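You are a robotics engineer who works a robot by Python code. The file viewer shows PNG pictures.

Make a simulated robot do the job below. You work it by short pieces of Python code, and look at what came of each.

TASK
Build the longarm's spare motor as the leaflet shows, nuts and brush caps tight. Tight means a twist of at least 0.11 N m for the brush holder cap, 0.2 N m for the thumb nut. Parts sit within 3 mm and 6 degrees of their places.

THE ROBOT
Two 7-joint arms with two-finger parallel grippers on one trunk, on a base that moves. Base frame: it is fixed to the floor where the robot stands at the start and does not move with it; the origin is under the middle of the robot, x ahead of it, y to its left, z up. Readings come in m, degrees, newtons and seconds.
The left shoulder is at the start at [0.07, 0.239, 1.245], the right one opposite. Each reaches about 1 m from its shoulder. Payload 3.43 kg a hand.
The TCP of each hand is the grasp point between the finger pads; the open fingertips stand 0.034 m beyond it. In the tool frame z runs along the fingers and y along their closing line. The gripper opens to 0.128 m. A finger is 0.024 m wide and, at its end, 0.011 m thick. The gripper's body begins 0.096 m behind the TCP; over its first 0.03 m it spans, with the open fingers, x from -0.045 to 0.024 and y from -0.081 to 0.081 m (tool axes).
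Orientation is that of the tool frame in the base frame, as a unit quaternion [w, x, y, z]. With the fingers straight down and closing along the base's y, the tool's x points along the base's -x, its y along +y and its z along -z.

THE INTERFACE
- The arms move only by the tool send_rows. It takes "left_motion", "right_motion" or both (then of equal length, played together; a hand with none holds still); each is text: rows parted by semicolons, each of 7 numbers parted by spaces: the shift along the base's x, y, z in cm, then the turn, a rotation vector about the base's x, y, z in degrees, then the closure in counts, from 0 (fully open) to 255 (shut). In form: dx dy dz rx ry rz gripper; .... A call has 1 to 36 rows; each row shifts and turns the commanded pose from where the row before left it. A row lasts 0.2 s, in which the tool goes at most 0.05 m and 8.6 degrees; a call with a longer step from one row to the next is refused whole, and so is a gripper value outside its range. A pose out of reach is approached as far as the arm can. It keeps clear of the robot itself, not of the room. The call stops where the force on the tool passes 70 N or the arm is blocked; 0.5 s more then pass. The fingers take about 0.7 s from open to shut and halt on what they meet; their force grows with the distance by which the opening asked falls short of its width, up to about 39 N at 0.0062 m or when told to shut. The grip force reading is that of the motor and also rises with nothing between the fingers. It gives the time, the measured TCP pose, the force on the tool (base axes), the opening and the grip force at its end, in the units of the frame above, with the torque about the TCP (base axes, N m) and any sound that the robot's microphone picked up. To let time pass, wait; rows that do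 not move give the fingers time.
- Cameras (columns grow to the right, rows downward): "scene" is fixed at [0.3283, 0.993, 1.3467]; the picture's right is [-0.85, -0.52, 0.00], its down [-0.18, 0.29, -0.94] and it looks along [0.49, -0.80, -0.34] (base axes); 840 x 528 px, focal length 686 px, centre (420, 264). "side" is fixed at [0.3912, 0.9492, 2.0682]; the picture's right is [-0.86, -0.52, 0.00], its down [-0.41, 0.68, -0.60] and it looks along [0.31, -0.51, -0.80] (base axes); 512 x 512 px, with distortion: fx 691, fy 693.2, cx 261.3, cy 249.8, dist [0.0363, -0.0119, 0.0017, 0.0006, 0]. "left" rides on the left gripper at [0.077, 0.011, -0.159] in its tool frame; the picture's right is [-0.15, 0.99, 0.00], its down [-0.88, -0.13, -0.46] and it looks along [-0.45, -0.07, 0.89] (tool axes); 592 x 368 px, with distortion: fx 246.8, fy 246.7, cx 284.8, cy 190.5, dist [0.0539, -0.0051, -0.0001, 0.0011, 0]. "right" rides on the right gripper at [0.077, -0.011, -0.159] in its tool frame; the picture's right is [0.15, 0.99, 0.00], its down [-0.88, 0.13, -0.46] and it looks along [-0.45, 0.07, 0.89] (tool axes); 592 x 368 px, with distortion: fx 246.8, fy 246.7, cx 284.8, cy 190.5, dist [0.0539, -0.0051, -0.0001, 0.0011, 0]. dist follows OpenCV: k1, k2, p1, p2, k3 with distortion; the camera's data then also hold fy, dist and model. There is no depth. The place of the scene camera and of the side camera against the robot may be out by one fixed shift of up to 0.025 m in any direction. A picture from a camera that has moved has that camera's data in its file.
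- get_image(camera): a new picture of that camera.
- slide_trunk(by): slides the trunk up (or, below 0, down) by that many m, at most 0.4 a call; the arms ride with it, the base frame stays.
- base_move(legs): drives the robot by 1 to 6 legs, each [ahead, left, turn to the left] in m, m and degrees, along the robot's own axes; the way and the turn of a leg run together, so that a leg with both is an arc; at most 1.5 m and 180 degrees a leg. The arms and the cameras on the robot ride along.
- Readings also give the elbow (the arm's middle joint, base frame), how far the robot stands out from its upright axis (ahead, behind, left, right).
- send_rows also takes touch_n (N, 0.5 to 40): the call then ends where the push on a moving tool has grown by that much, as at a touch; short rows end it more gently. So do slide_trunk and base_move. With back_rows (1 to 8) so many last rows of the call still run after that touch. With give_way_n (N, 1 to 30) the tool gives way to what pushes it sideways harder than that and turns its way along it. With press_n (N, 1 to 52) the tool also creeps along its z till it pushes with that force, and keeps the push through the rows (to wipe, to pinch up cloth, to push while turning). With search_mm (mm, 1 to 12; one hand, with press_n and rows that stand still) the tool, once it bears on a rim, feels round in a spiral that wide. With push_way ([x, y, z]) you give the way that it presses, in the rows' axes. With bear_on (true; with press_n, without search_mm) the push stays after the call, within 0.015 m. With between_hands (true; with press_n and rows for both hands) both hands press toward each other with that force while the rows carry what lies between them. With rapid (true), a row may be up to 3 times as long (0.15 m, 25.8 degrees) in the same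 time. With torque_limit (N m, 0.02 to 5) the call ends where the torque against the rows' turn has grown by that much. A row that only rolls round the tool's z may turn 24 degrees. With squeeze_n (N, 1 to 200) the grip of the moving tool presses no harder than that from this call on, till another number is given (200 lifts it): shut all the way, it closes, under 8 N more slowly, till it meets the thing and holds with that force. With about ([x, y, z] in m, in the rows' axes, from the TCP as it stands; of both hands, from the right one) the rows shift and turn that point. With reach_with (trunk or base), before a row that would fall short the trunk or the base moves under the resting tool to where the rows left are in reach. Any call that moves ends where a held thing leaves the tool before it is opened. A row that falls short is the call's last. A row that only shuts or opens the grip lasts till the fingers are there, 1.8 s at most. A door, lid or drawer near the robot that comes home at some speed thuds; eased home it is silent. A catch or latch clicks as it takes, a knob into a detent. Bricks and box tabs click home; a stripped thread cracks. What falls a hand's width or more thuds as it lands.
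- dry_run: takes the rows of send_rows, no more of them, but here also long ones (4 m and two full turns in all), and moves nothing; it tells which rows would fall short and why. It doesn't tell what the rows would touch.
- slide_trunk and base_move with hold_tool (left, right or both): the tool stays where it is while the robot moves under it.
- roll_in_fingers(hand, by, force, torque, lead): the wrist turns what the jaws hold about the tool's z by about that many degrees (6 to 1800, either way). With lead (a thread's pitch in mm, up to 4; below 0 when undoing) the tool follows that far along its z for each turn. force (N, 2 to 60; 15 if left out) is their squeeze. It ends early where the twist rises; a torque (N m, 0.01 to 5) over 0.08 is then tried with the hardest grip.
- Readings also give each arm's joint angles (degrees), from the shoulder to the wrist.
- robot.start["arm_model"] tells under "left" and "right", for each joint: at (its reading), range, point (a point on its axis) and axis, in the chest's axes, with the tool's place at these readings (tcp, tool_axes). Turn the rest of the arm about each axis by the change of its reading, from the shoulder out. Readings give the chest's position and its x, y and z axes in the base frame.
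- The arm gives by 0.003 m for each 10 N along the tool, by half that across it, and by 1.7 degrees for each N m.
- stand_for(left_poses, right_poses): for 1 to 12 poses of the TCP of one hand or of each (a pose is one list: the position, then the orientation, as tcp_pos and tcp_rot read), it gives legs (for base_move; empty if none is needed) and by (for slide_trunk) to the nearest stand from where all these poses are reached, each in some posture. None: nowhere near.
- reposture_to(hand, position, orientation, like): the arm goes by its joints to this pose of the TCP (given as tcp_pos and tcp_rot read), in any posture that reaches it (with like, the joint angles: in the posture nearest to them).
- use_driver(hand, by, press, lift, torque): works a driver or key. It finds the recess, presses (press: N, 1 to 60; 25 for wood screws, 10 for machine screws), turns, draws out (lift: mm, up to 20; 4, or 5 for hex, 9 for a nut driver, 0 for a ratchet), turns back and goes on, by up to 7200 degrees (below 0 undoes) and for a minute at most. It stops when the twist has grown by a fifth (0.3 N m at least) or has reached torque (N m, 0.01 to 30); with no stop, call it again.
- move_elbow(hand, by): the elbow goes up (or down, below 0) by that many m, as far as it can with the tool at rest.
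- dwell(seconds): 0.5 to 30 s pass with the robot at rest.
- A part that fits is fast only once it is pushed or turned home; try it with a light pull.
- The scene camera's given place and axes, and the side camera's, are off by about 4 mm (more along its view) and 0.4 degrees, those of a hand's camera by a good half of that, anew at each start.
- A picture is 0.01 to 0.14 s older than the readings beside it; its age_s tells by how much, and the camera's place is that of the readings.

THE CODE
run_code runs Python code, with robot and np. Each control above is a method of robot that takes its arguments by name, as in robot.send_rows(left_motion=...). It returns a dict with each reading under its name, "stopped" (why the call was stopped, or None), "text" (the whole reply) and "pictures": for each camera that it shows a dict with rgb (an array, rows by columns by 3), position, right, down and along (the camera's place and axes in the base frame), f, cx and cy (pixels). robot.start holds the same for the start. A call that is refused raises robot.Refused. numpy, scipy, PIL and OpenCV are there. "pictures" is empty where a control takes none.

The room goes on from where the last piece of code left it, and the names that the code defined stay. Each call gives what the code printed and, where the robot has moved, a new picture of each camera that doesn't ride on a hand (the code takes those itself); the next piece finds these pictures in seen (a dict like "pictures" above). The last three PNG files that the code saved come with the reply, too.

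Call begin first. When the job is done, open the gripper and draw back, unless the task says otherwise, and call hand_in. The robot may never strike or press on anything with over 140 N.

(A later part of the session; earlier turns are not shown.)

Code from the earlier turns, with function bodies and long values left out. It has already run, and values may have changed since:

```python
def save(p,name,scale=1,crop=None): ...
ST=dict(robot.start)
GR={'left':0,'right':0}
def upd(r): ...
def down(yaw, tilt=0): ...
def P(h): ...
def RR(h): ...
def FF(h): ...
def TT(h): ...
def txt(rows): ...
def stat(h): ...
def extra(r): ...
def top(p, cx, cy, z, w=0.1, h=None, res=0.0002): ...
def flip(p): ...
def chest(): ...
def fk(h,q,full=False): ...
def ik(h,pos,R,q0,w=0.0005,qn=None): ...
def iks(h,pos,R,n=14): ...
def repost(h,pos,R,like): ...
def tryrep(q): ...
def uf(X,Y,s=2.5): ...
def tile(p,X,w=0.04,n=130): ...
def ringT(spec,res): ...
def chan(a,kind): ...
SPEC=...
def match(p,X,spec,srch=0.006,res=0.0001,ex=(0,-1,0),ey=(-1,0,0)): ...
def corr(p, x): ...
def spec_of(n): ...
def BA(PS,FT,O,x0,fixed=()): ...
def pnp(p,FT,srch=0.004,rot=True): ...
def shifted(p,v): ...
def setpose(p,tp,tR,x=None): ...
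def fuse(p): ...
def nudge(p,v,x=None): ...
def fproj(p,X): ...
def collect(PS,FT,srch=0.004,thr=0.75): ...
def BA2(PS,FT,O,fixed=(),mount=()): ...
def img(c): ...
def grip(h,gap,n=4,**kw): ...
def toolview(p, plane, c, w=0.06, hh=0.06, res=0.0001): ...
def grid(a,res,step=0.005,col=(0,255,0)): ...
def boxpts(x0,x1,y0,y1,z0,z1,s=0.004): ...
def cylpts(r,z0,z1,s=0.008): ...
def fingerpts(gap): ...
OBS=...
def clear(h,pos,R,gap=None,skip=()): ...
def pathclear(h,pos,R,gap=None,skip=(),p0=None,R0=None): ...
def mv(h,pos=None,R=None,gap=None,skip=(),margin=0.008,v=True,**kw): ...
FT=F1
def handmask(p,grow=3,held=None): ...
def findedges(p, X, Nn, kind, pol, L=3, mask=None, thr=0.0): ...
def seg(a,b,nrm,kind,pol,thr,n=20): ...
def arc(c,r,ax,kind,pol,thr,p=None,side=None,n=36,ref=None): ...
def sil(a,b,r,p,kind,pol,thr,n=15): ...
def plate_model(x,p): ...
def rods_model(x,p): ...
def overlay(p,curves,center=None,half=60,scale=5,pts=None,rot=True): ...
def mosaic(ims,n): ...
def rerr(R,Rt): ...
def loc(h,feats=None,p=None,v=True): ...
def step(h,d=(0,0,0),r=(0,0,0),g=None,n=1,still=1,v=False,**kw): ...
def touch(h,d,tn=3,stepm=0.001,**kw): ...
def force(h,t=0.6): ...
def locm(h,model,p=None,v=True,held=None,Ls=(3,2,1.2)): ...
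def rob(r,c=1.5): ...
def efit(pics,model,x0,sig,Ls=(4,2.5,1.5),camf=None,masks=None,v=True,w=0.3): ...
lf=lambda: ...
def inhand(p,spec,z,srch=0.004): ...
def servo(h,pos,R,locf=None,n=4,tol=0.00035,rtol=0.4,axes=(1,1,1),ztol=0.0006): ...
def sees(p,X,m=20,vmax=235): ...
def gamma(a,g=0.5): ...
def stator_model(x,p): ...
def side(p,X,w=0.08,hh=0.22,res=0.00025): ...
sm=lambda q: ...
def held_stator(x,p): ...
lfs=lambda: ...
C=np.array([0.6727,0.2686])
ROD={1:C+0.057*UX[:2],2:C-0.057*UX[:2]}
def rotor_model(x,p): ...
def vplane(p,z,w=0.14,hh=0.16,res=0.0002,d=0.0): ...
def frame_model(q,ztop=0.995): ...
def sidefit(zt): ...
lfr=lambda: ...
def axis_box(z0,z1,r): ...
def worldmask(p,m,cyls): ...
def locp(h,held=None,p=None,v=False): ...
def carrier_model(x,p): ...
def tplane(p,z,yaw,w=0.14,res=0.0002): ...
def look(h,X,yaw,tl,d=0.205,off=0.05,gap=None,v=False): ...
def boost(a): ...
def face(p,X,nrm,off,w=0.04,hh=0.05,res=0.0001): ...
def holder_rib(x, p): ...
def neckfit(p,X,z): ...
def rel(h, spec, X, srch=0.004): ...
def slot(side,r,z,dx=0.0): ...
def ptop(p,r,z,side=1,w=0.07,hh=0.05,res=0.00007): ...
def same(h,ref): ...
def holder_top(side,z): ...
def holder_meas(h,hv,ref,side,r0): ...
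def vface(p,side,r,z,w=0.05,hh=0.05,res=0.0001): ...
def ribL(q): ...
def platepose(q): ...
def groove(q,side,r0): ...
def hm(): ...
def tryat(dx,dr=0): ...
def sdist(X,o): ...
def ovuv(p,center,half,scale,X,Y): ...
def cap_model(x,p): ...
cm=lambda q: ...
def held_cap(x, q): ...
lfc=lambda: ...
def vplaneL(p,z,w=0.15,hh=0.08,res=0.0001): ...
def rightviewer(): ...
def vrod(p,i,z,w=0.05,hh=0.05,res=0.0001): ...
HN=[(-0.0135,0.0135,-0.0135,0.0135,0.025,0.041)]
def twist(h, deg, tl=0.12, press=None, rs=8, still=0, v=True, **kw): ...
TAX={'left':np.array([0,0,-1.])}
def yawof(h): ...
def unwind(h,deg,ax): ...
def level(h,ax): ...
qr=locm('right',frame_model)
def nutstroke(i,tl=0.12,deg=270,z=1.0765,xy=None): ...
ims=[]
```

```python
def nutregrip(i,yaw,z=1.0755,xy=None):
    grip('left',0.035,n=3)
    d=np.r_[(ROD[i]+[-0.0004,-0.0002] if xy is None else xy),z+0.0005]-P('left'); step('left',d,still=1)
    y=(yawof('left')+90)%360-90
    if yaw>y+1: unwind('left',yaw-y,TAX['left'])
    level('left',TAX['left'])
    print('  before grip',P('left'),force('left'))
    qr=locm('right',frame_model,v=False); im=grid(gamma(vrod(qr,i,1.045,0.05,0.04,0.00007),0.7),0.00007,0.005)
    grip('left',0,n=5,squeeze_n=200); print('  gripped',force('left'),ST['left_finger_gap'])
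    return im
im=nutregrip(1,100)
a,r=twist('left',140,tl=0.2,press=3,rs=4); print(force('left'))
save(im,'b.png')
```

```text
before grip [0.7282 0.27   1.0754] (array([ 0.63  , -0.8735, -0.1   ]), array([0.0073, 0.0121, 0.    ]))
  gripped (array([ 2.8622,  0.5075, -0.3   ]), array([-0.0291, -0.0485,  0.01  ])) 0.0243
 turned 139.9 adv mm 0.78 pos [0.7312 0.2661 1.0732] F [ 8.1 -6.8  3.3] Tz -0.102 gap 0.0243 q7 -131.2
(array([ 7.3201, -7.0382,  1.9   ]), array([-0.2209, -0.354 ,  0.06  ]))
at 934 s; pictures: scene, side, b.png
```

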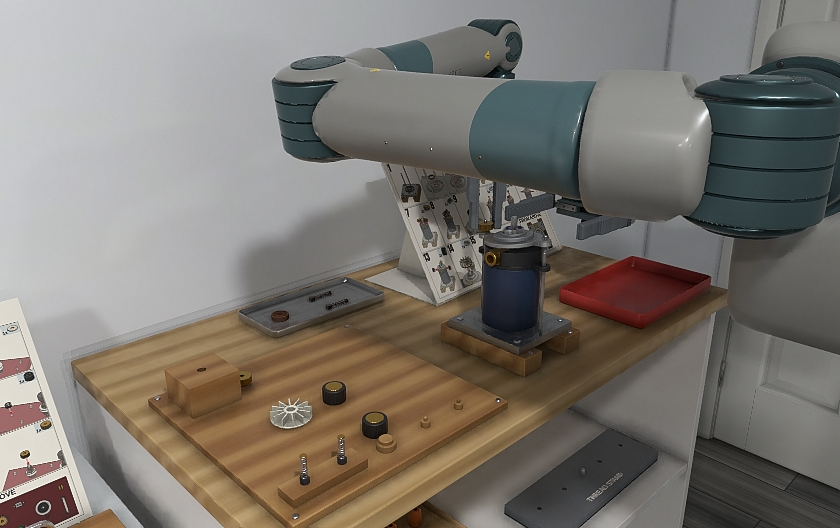

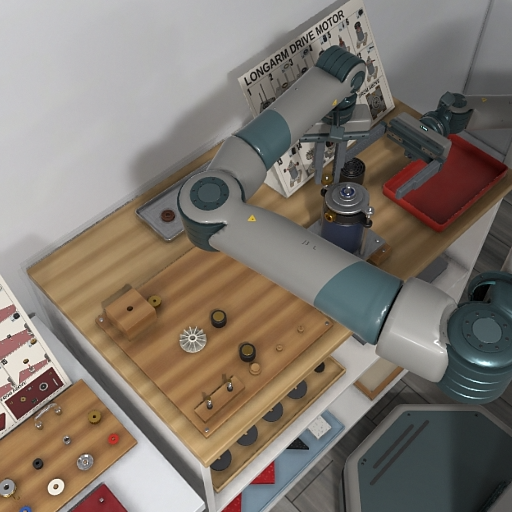

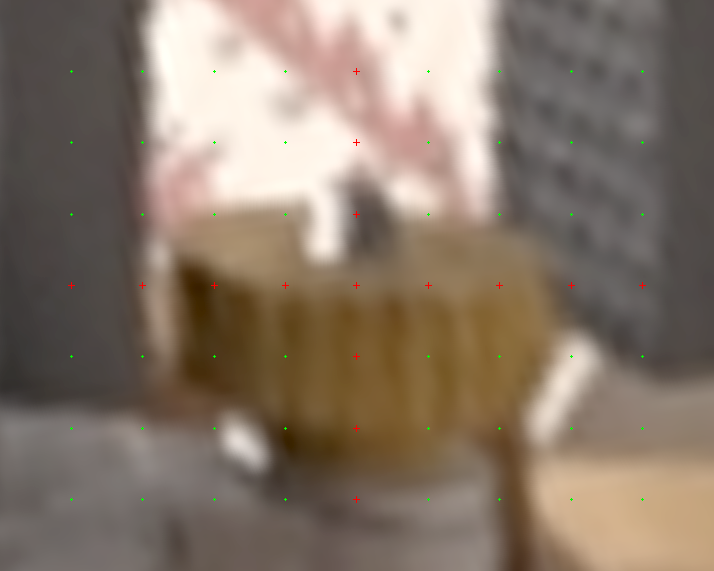

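```python
SPEC['nutrod']=('brass',[(0,0.0026,0),(0.0036,0.008,1)])
def nutcentre(i,ztop,ztcp,n=3):
    X=np.array([*ROD[i],ztop])
    return servo('left',[*ROD[i],ztcp],down(yawof('left')),lambda: rel('left','nutrod',X),n=n,tol=0.0004,ztol=0.001)
def nutregrip(i,yaw,z=1.0755,ztop=1.050):
    grip('left',0.035,n=3)
    d=np.r_[ROD[i],z+0.001]-P('left'); step('left',d,still=1)
    y=(yawof('left')+90)%360-90
    if yaw>y+1: unwind('left',yaw-y,TAX['left'])
    p=nutcentre(i,ztop,z)
    print('  before grip',P('left'),p['tp'])
    qr=locm('right',frame_model,v=False); im=grid(gamma(vrod(qr,i,1.045,0.05,0.04,0.00007),0.7),0.00007,0.005)
    im2=grid(gamma(top(p,*ROD[i],ztop,0.05,0.04,0.00007),0.7),0.00007,0.005)
    grip('left',0,n=5,squeeze_n=200); print('  gripped',force('left'),ST['left_finger_gap'])
    return mosaic([im[:570,:710],im2[:570,:710]],2)
im=nutregrip(1,100)
a,r=twist('left',140,tl=0.2,press=3,rs=4); print(force('left'))
save(im,'b.png')
```

```text
servo 0 err mm [ 3.19 -3.7   0.5 ] deg [ 0.   -0.29 -0.04]
 servo 1 err mm [-0.23 -0.01 -0.43] deg [-0.04 -0.35  0.01]
  before grip [0.7306 0.2668 1.0764] [0.7299 0.2678 1.0759]
  gripped (array([-1.3571,  1.7229, -0.9   ]), array([-0.0194, -0.0048,  0.02  ])) 0.0245
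 turned 139.7 adv mm 0.30 pos [0.7296 0.2673 1.0762] F [-1.8  1.6  2.2] Tz -0.160 gap 0.0245 q7 -131.9
(array([-1.5754,  1.7715,  2.6   ]), array([0.0097, 0.0024, 0.1   ]))
at 954 s; pictures: scene, side, b.png
```

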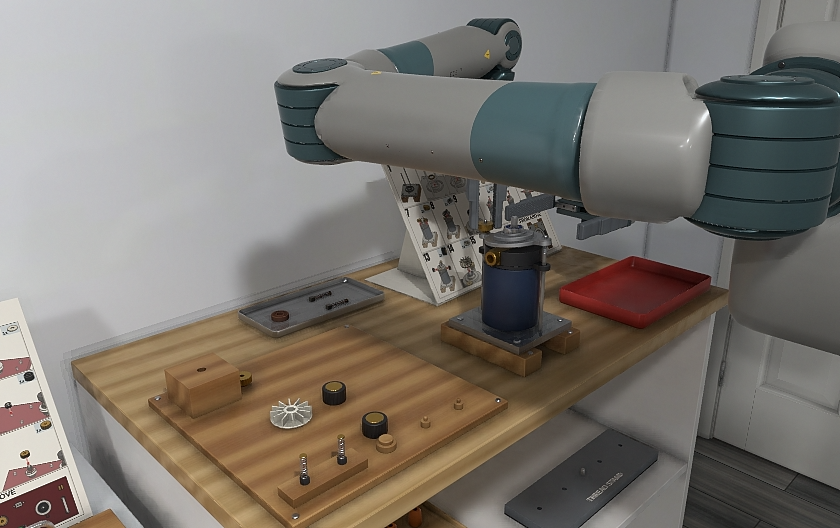

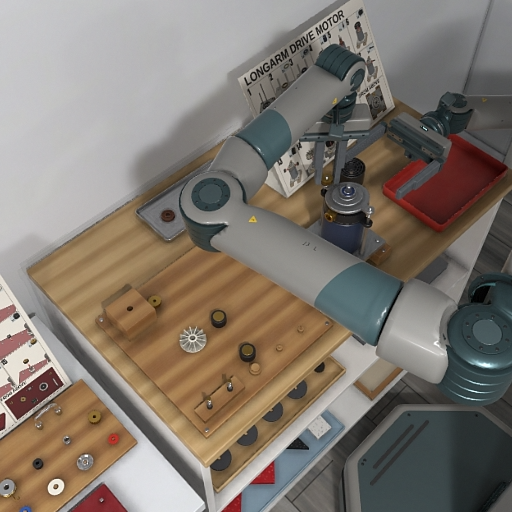

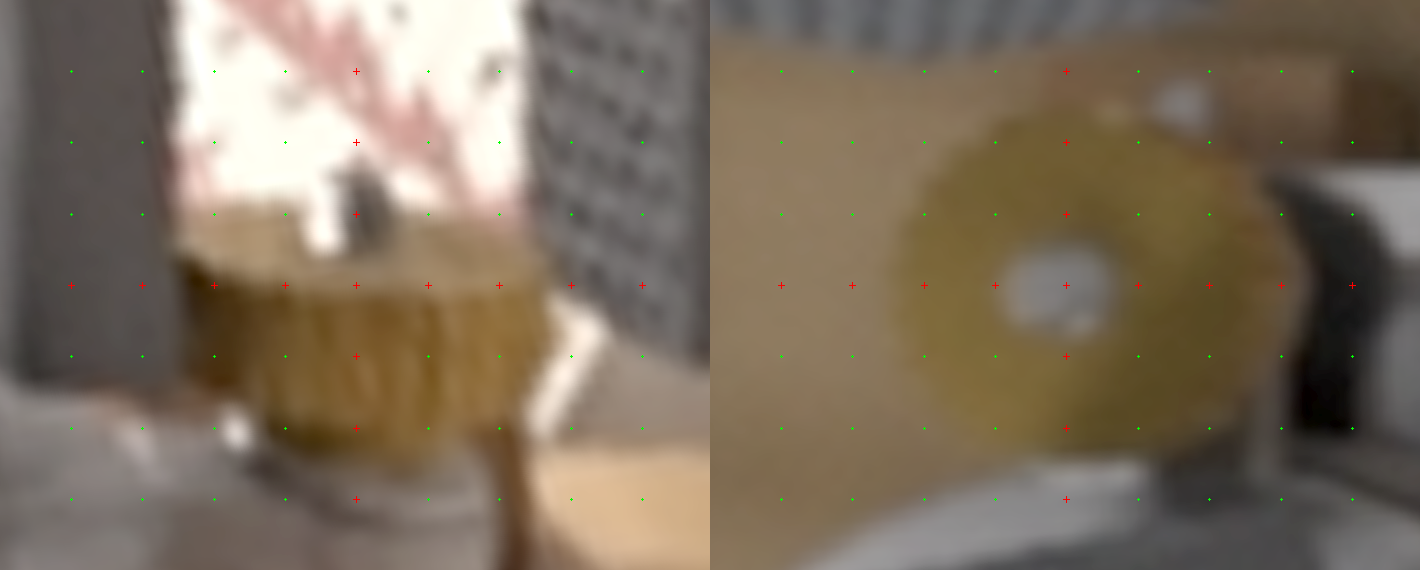

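```python
im=nutregrip(1,100)
a,r=twist('left',140,tl=0.28,press=3,rs=4); print(r['text']); print(force('left'))
save(im,'b.png')
```

```text
servo 0 err mm [-0.46 -1.31 -0.26] deg [-0.09 -0.13  0.08]
 servo 1 err mm [-0.26  0.01 -0.18] deg [-0.04 -0.12  0.19]
  before grip [0.7298 0.267  1.0761] [0.73   0.2678 1.0757]
  gripped (array([ 0.6787, -0.6553,  3.1   ]), array([-0.0582, -0.0145, -0.04  ])) 0.0243
   >> stopped in row 5 (left hand): the torque grew by the amount asked; the commanded pose is now the measured one
 turned 13.7 adv mm 0.20 pos [0.7294 0.2668 1.0759] F [ 0.1 -1.5  0.8] Tz 0.030 gap 0.0242 q7 -5.8
time: 964.4
left_tcp_pos: [0.7723, 0.0824, 1.0759]
left_tcp_rot: [-0.001, -0.59, 0.807, 0.002]
left_force: [-0.3, -1.5, 0.8]
left_torque: [-0.02, -0.02, -0.03]
left_finger_gap: 0.0242
left_grasp_force: 38.6
left_joint angles: [93.6, 15.6, -83.9, 103.0, -85.0, 96.1, -5.8]
left_elbow: [0.8055, 0.4191, 1.2743]
right_tcp_pos: [0.6913, 0.0001, 1.0466]
right_tcp_rot: [-0.428, 0.561, 0.429, 0.564]
right_force: [0.1, -0.7, 0.1]
right_torque: [0.01, 0.01, -0.02]
right_finger_gap: 0.1275
right_grasp_force: 0.0
right_joint angles: [34.8, 57.0, -51.1, 117.4, -31.9, 39.1, -86.3]
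right_elbow: [0.336, -0.4008, 1.0493]
left joints allow a turn about the tool's z of: [160.0, -180.0]
trunk travel left (down, up): [-0.726, 0.214]
robot x, y, heading: [0.2536, 0.2247, -13.9]
stands out: [0.607, 0.299, 0.382, 0.672]
chest position: [0.2567, 0.2189, 1.2449]
chest axes: [[0.9706, -0.2406, -0.0039], [0.2407, 0.9706, 0.0015], [0.0035, -0.0024, 1.0]]
stopped in row 5 (left hand): the torque grew by the amount asked; the commanded pose is now the measured one
(array([ 1.1149, -1.1649,  0.    ]), array([-0.0024, -0.0315,  0.01  ]))
at 965 s; pictures: scene, side, b.png
```

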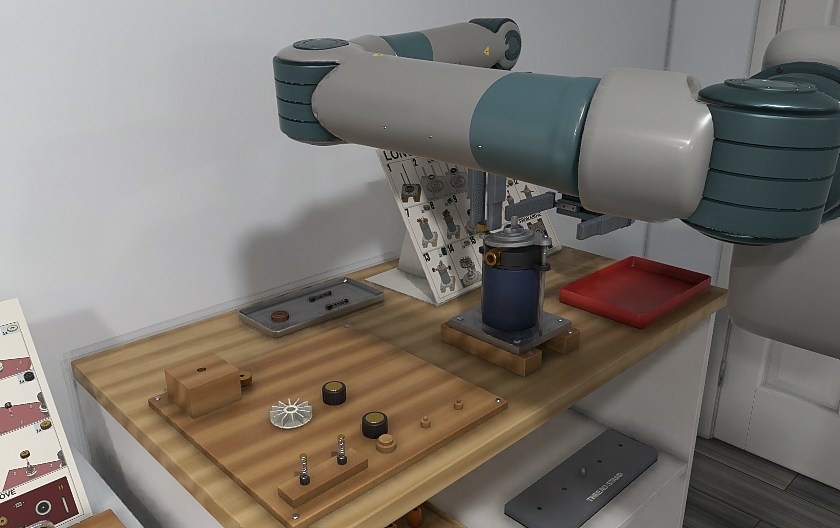

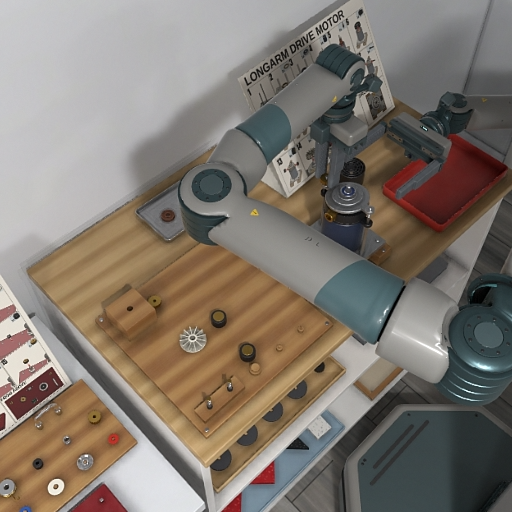

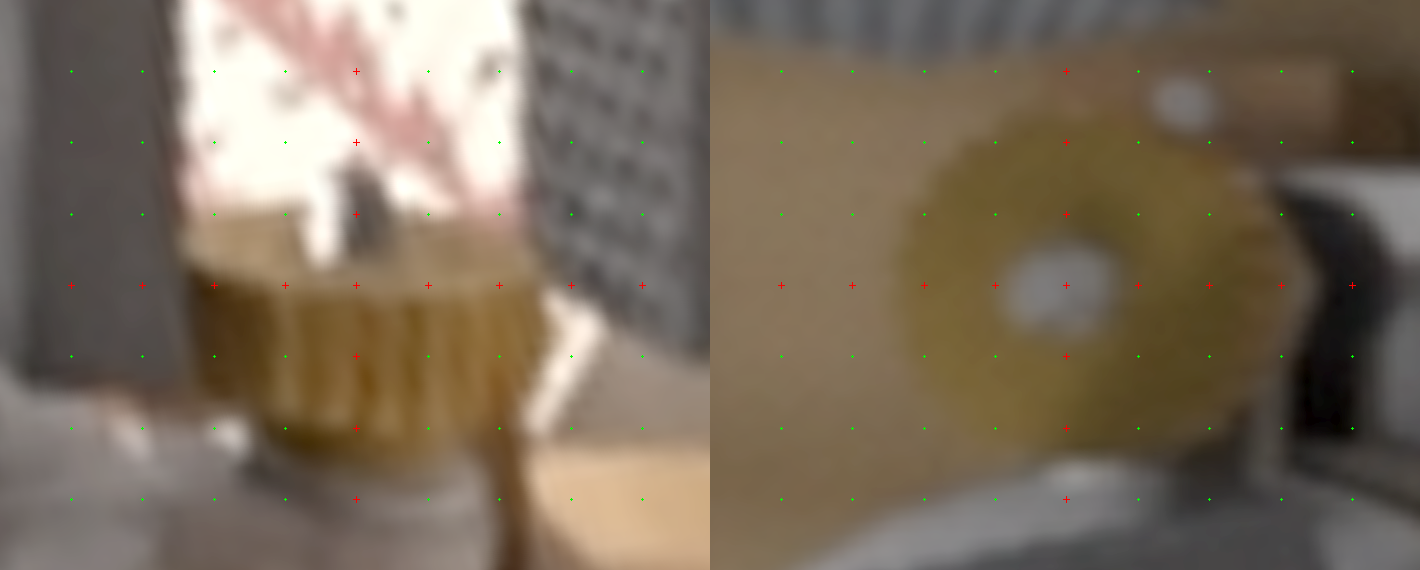

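```python
def tz(h,n=2):
    v=[]
    for k in range(n):
        force(h,0.5); v.append(-TT(h)@RR(h)[:,2])
    return np.mean(v)
def snug(h,target,dstep=1.0,maxn=14):
    R0=RR(h)
    for k in range(maxn):
        r=upd(robot.send_rows(**{h+'_motion':txt([[0,0,0,*(TAX[h]*dstep),GR[h]],[0,0,0,0,0,0,GR[h]],[0,0,0,0,0,0,GR[h]]])})); extra(r)
        t0=-TT(h)@RR(h)[:,2]; t=tz(h); Rr=R0.T@RR(h)
        print('  step',k,'angle %.1f'%np.degrees(np.arctan2(Rr[1,0],Rr[0,0])),'twist %.3f %.3f'%(t0,t),'F',FF(h).round(1),'gap',ST[h+'_finger_gap'])
        if t>target: return True
    return False
print(tz('left'))
snug('left',0.30,1.0,10)
```

```text
-1.5118427683520272e-05
  step 0 angle 0.8 twist 0.080 0.080 F [ 0.6 -0.9  0.3] gap 0.0242
  step 1 angle 1.3 twist 0.370 0.345 F [ 1.1 -1.6 -0.1] gap 0.0242
at 969 s; pictures: scene, side
```

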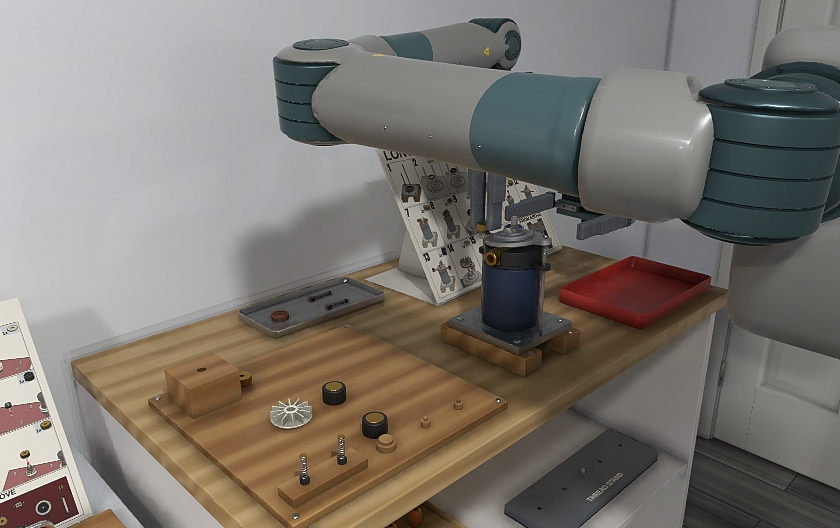

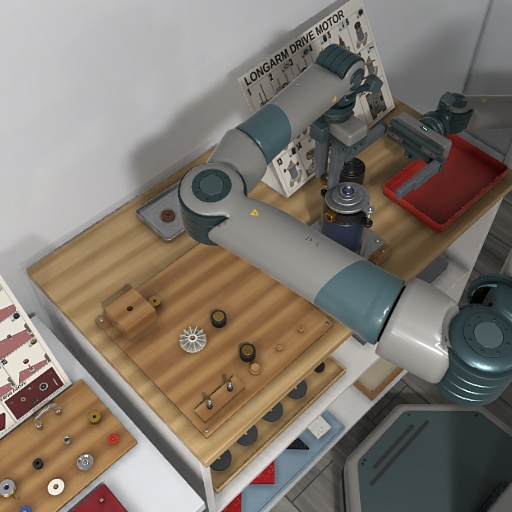

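```python
grip('left',0.036,n=4); step('left',[0,0,0.04],n=2)
OBS['nutA']=('c',*ROD[1],0.0135,1.049)
mv('left',[0.75,0.36,1.14],down(90),v=False)
mv('left',[0.82,0.60,1.05],down(90),v=False)
N2=np.array([0.839,0.646,0.8862])
p1=look('left',N2,90,0,d=0.235,off=0.02,v=True); stat('left')
Y1,s=match(p1,N2,SPEC['nut']); print(Y1,s)
a=top(p1,N2[0],N2[1]+0.01,N2[2],0.09,res=0.0001); save(grid(gamma(a,0.7),0.0001,0.01),'a.png'); save(p1,'b.png',2)
```

```text
loc ['fan'] corr [-0.6 -0.5  0.1] tp [0.8381 0.6649 0.964 ] res 0.04
left t 976.7 pos [0.8387 0.6659 0.9634] z [ 0.001  0.002 -1.   ] y [-1.     0.009 -0.001] F [-0.5 -0.5 -0.4] T [ 0.   -0.02  0.02] gap 0.0362 gf 0.2 stop None
[0.8404 0.6457 0.8862] 0.8932900428771973
at 977 s; pictures: scene, side, a.png, b.png
```

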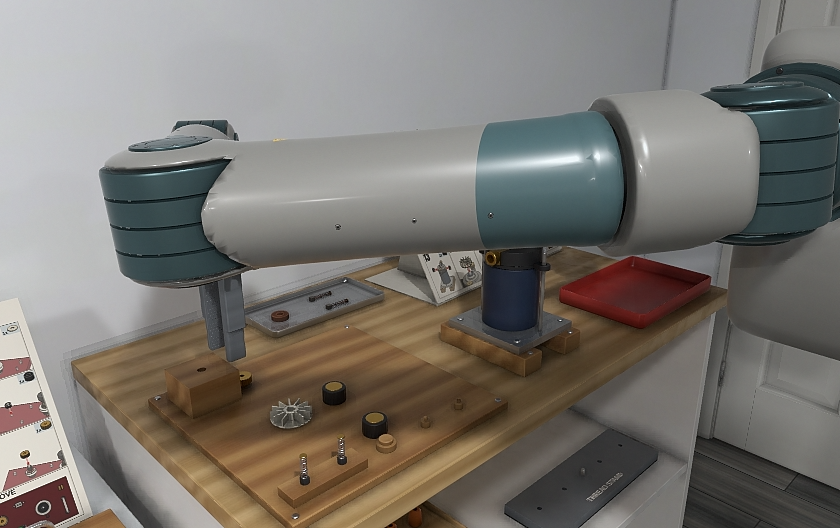

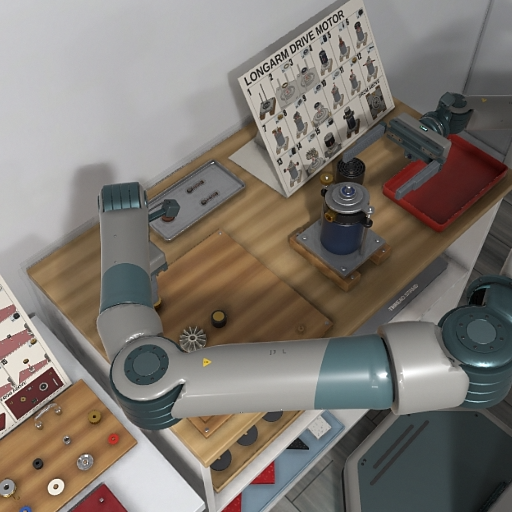

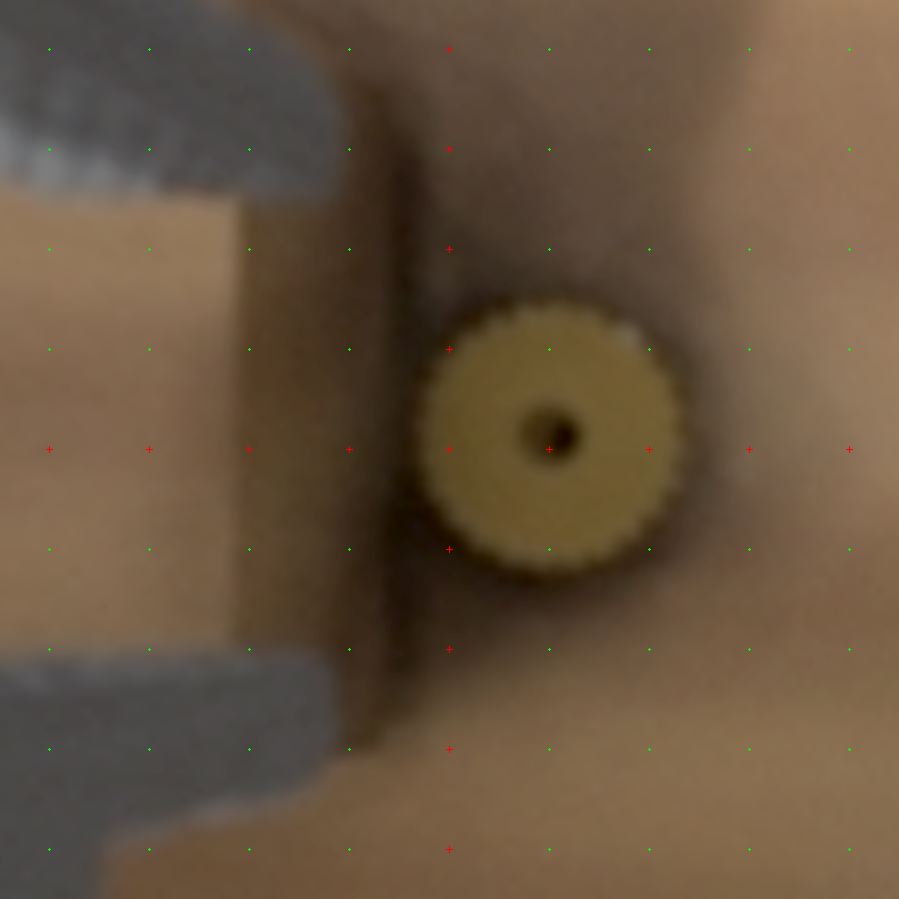

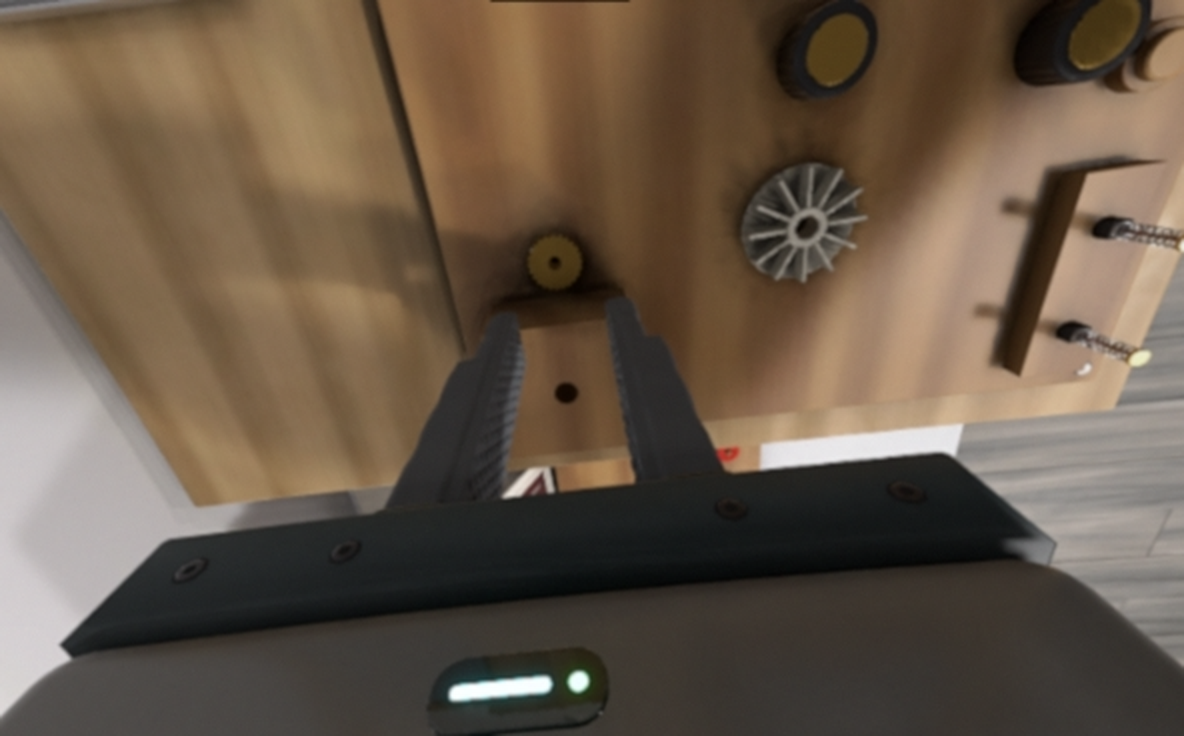

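```python
N2=np.array([0.8404,0.6457,0.8862]); FT['nut2']=N2.copy()
mv('left',[N2[0],N2[1],0.965],down(90),v=False,skip=('nut2',))
mv('left',[N2[0],N2[1],0.928],down(90),gap=0.036,v=False,skip=('nut2',),margin=0.004)
p=loc('left')
step('left',np.array([N2[0],N2[1],0.9125])-p['tp'],n=3,still=2)
p=servo('left',[N2[0],N2[1],0.9120],down(90),n=3)
zN=p['tp'][2]-N2[2]; o=inhand(p,SPEC['nut'],zN)
grip('left',0,n=6,squeeze_n=25); stat('left')
p=loc('left'); zN=p['tp'][2]-N2[2]; o=inhand(p,SPEC['nut'],zN)
a1=grid(gamma(toolview(p,'z',[0,0,zN],0.05,0.04,0.0001),0.7),0.0001,0.005)
step('left',[0,0,0.005],n=3); step('left',[0,-0.003,0.05],n=3); stat('left')
FT.pop('nut2'); OBS.pop('nut2')
p=img('left'); oN=inhand(p,SPEC['nut'],zN)
a2=grid(gamma(toolview(p,'z',[0,0,zN],0.05,0.04,0.0001),0.7),0.0001,0.005)
save(mosaic([a1,a2],2),'a.png')
```

```text
loc ['cap1', 'fan', 'nut2'] corr [-0.3  0.9  0.4] tp [0.8418 0.6468 0.9285] res 0.23
 servo 0 err mm [-0.99  1.09 -0.88] deg [ 0.02 -0.14 -0.07]
 servo 3 err mm [ 0.08  0.94 -0.03] deg [ 0.04 -0.15 -0.09]
in hand [-1.1  -0.1  25.83] 0.91
left t 983.7 pos [0.8412 0.6443 0.9125] z [-0.004 -0.002 -1.   ] y [-1.    -0.002  0.004] F [ 0.5 -0.6 -0.2] T [-0.06 -0.02  0.02] gap 0.0246 gf 23.0 stop None
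loc ['cap1', 'fan', 'nut2'] corr [-0.5  0.4 -0.1] tp [0.8405 0.6449 0.9124] res 0.13
in hand [-0.7  -0.1  26.17] 0.86
left t 985.9 pos [0.841  0.6424 0.9659] z [-0.004 -0.002 -1.   ] y [-1.    -0.002  0.004] F [ 0.6 -1.3 -0.1] T [ 0.   -0.01  0.01] gap 0.0246 gf 23.3 stop None
in hand [-0.7  -0.1  26.17] 0.83
at 986 s; pictures: scene, side, a.png
```

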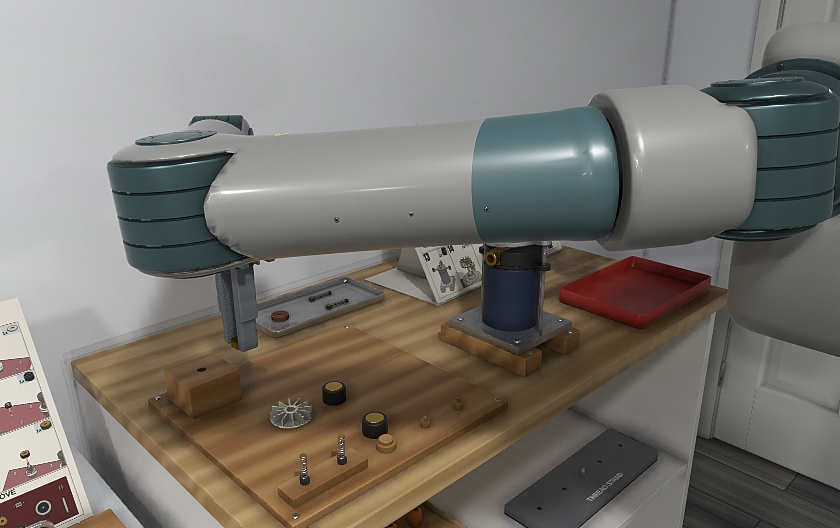

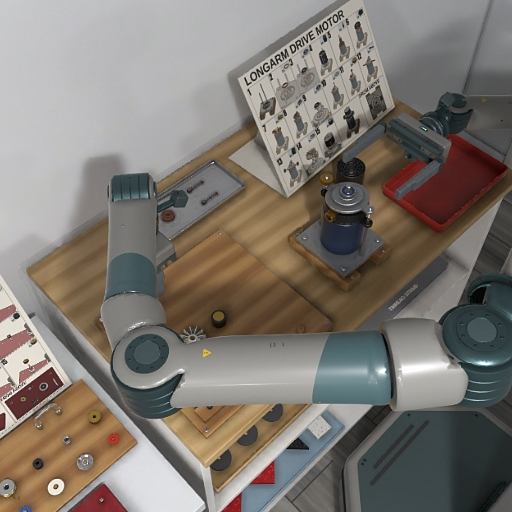

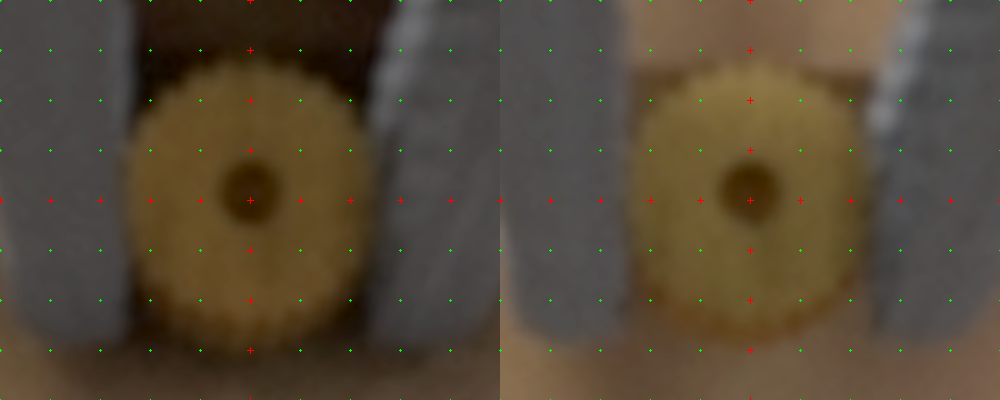

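```python
mv('left',[0.76,0.55,1.08],down(45),v=False)
mv('left',[0.63,0.38,1.135],down(0),v=False)
mv('left',[ROD[2][0]-0.0006,ROD[2][1],1.11],down(0),v=False)
pl=locp('left',held=HN,v=True)
tgt=np.array([0.6156,0.2693,1.0985])
step('left',tgt-pl['tp'],n=2,still=2)
pl=servo('left',tgt,down(0),lambda: locp('left',held=HN),tol=0.00025,ztol=0.001)
a1=grid(gamma(toolview(pl,'z',[0,0,zN],0.04,0.05,0.00007),0.7),0.00007,0.005)
qr=locm('right',frame_model)
save(a1,'a.png'); save(grid(gamma(vrod(qr,2,1.055,0.05,0.05,0.00007),0.7),0.00007,0.005),'b.png'); print(pl['tp'],P('left'))
```

```text
locp corr [ 0.7  0.  -0.2] [ 0.01 -0.03 -0.04] tp [0.6176 0.2714 1.1092]
 servo 0 err mm [-0.2  -0.53 -0.99] deg [-0.29 -0.1   0.29]
 servo 4 err mm [ 0.4  -0.33 -0.4 ] deg [-0.    0.08 -0.16]
locm corr [-0.1  0.4  0. ] [ 0.01  0.04 -0.03] tp [0.6703 0.1668 1.0459]
[0.6152 0.2696 1.0989] [0.6147 0.2687 1.0987]
at 996 s; pictures: scene, side, a.png, b.png
```

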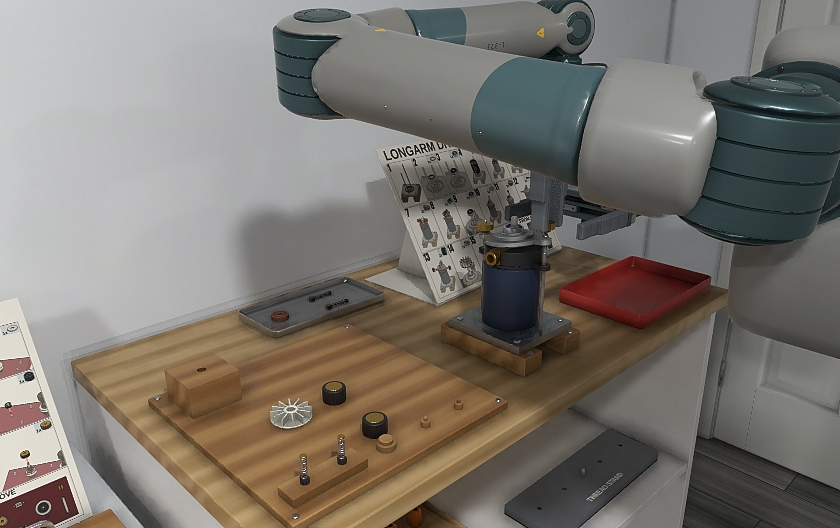

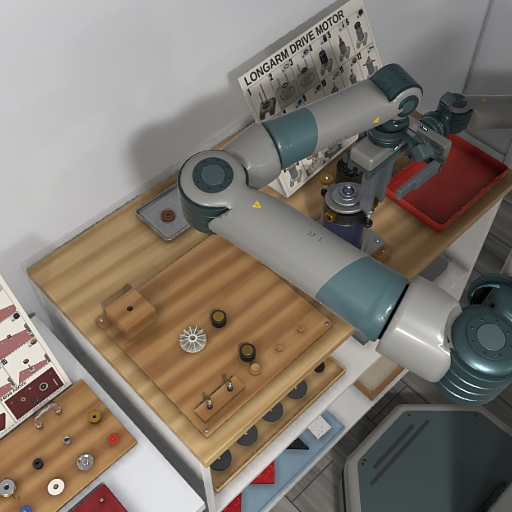

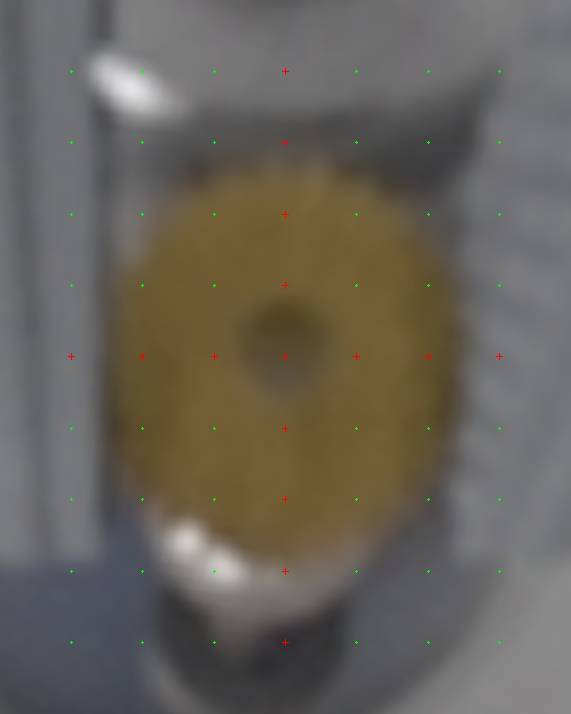

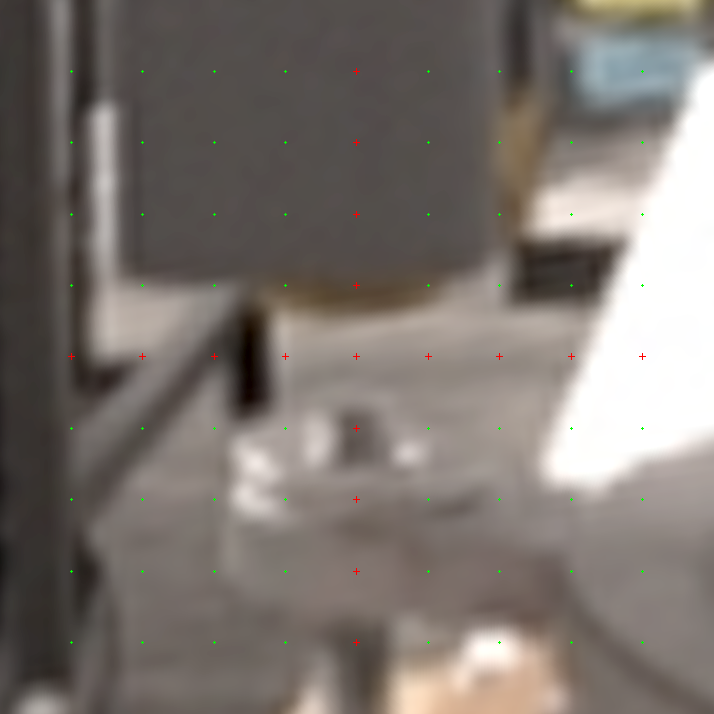

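```python
step('left',[0,0,0.03],n=2)
qr=locm('right',frame_model)
save(grid(gamma(vplane(qr,1.03,0.16,0.10,0.0001),0.7),0.0001,0.01),'b.png')
sc=img('scene'); save(sc,'s.png',6,(450,200,580,300))
```

```text
locm corr [0.1 0.3 0. ] [ 0.01  0.02 -0.04] tp [0.6703 0.1666 1.0459]
at 997 s; pictures: scene, side, b.png, s.png
```

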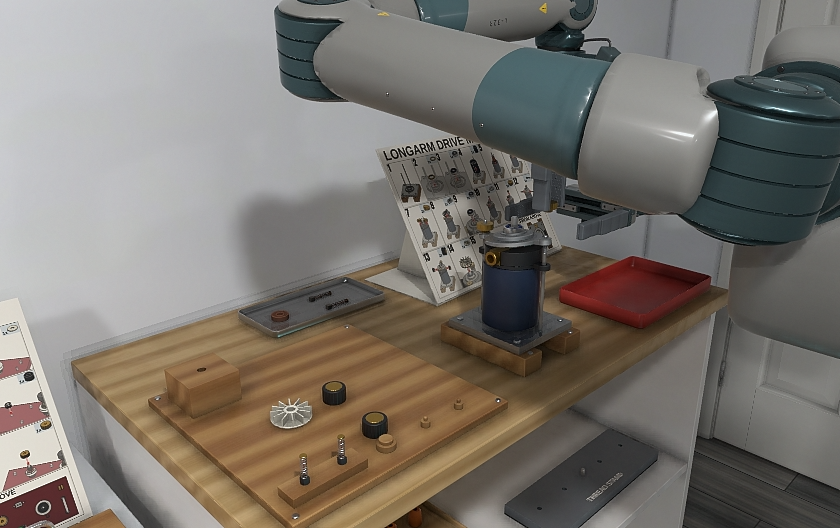

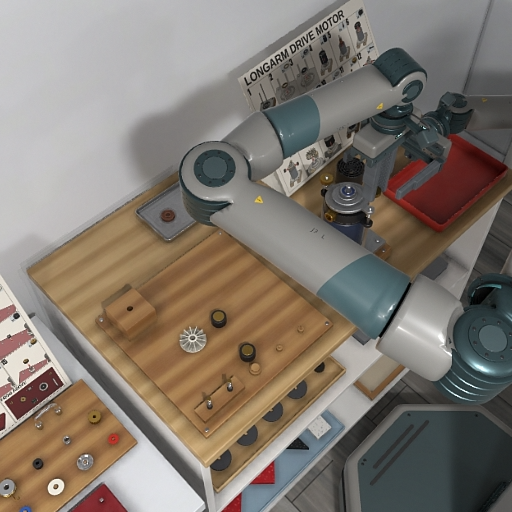

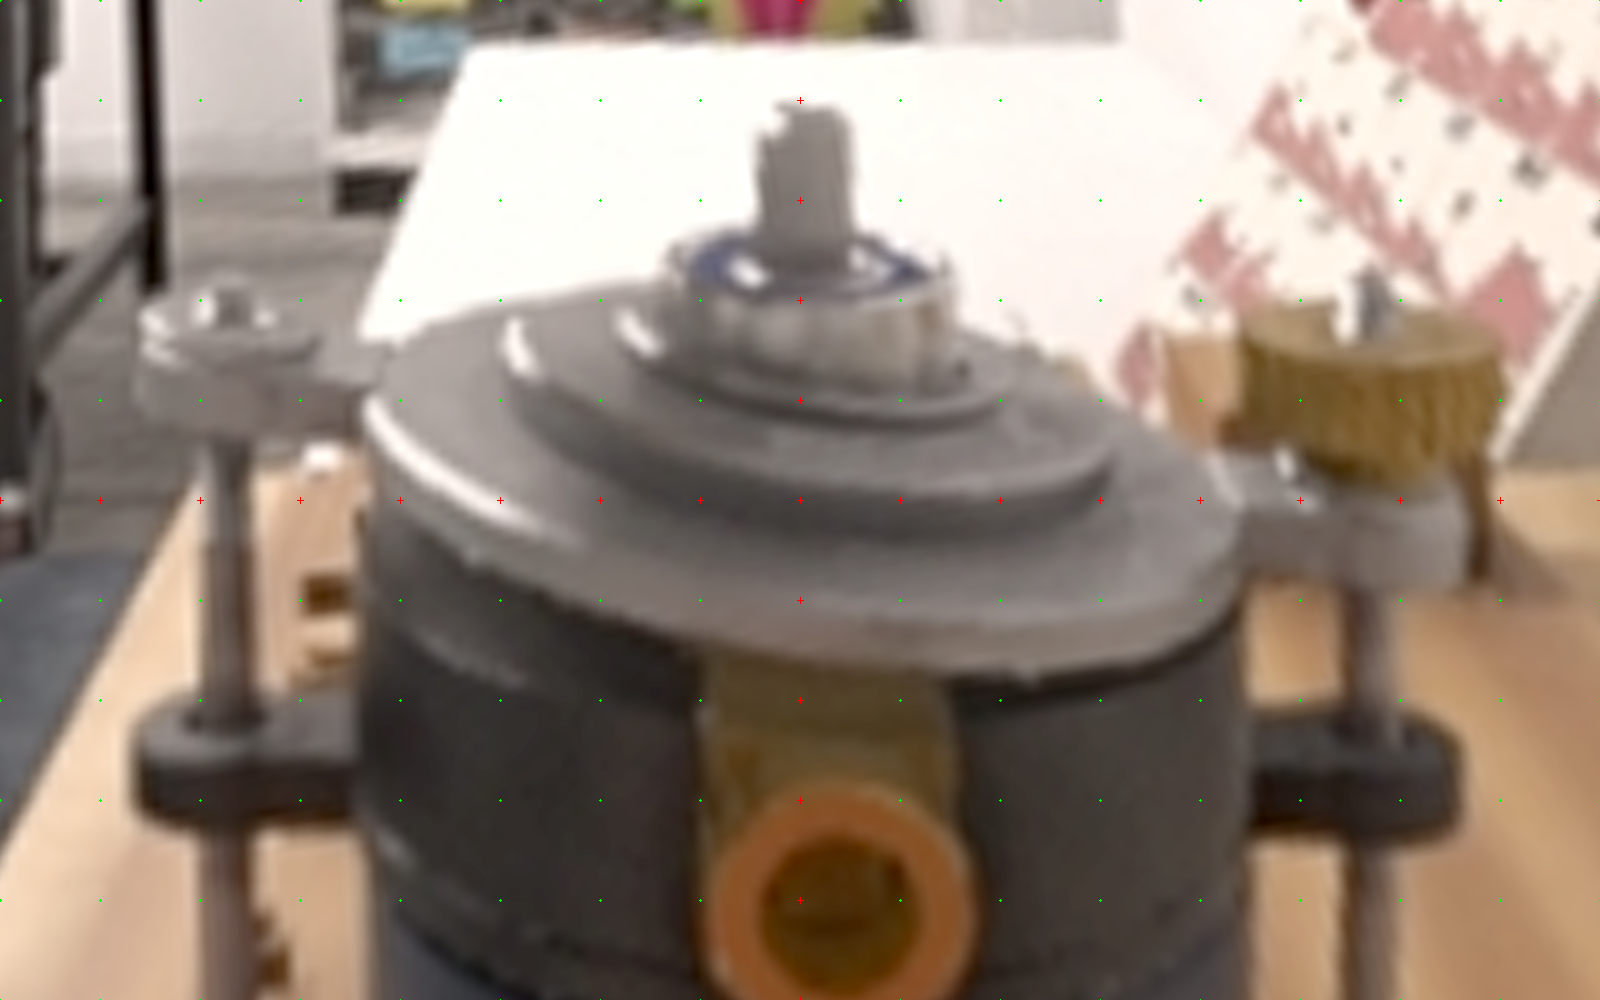

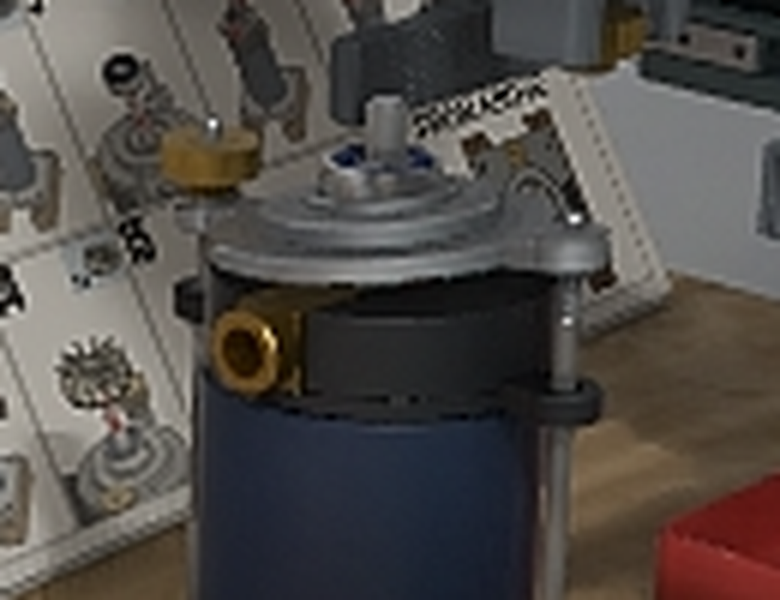

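```python
OBS['ear2']=('c',*ROD[2],0.0095,1.05); OBS['brg2']=('c',C[0],C[1],0.016,1.056); OBS['boss']=('c',C[0],C[1],0.031,1.048)
mv('left',[0.63,0.38,1.135],down(0),v=False)
mv('left',[0.677,0.51,1.05],down(0),v=False)
mv('left',[0.677,0.52,0.925],down(0),v=False)
touch('left',[0,0,-0.016],4,0.0007); print(force('left'))
p=loc('left'); 
grip('left',0.036,n=4); step('left',[0,0,0.02],n=3)
p=loc('left'); Y,s=match(p,np.array([0.6776,0.52,0.8862]),SPEC['nut']); print(Y,s)
FT['nut2']=Y; OBS['nut2']=('c',Y[0],Y[1],0.0135,0.887)
```

```text
   >> stopped in row 23 (left hand): the force on the tool changed by as much as was asked; the commanded pose now lies on the row's line, as far along as the tool got
left t 1006.9 pos [0.6776 0.5222 0.9115] z [ 0.002 -0.004 -1.   ] y [-0.004  1.    -0.004] F [-0.  -0.3  0.2] T [-0.04 -0.01 -0.01] gap 0.0244 gf 21.4 stop stopped in row 23 (left hand): the force on the tool changed by as much as was asked; the commanded pose now lies on the row's line, as far along as the tool got
(array([ 0.9942, -0.2674,  0.1   ]), array([ 0.0121, -0.0073, -0.01  ]))
loc ['cap1', 'cap2', 'fan'] corr [-0.2 -0.3 -0.3] tp [0.6777 0.5216 0.9118] res 0.05
loc ['cap1', 'cap2', 'fan'] corr [-0.9 -0.3  0.9] tp [0.6777 0.5209 0.9317] res 1.04
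[0.6781 0.5214 0.8862] 0.8888968229293823
at 1010 s; pictures: scene, side
```

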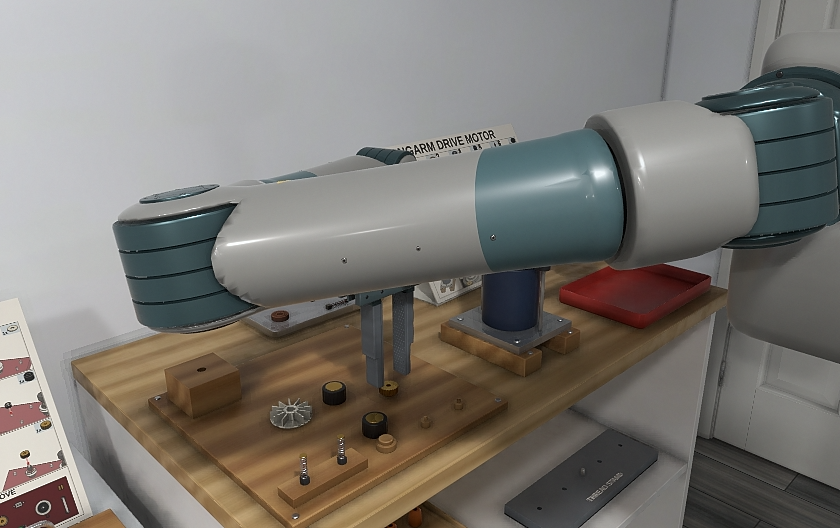

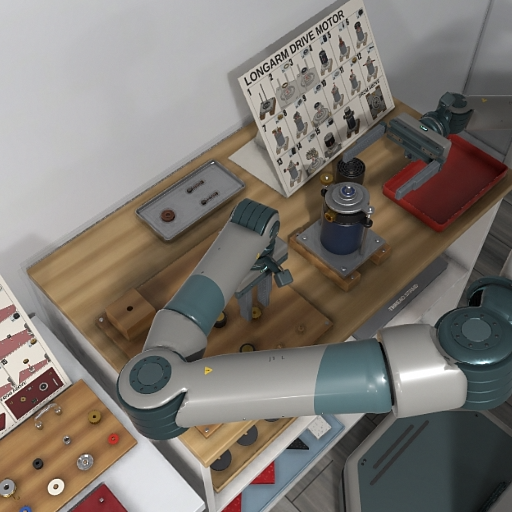

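```python
mv('left',[0.69,0.50,1.08],down(0),v=False)
mv('left',[0.73,0.36,1.14],down(-40),gap=0.035,v=False)
mv('left',[*ROD[1],1.115],down(-45),v=False)
mv('left',[*ROD[1],1.092],down(-45),v=False,skip=('rod1','nutA'),margin=0.004)
p=nutcentre(1,1.050,1.092,n=1)
step('left',[0,0,-0.0145],n=3,still=2)
p=nutcentre(1,1.050,1.0775); print(force('left'))
grip('left',0,n=5,squeeze_n=200); print(force('left'),ST['left_finger_gap'])
a,r=twist('left',-12,tl=0.7,rs=2); print(force('left'))
def sideview(z=1.035,w=0.15,hh=0.07,res=0.0001):
    qr=locm('right',frame_model,v=False); return grid(gamma(vplane(qr,z,w,hh,res),0.7),res,0.01)
save(sideview(),'b.png')
```

```text
servo 0 err mm [-2.4  -0.56 -0.84] deg [ 0.51 -0.09 -0.03]
 servo 1 err mm [-0.59  0.11 -0.17] deg [ 0.54 -0.05 -0.06]
 servo 0 err mm [ 0.77 -1.11  0.23] deg [-0.04  0.1  -0.02]
 servo 3 err mm [ 0.54 -1.35 -1.21] deg [0.02 0.12 0.01]
(array([ 1.0182, -0.7768,  0.    ]), array([-0.0121,  0.0073,  0.01  ]))
(array([-2.7171, -1.0897, -0.2   ]), array([0.    , 0.0412, 0.    ])) 0.0243
 turned -11.8 adv mm -0.00 pos [0.7291 0.269  1.0786] F [-3.2 -1.2 -1. ] Tz 0.130 gap 0.0243 q7 -125.5
(array([-4.1234, -0.4097,  0.9   ]), array([ 0.0946,  0.0339, -0.06  ]))
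at 1024 s; pictures: scene, side, b.png
```

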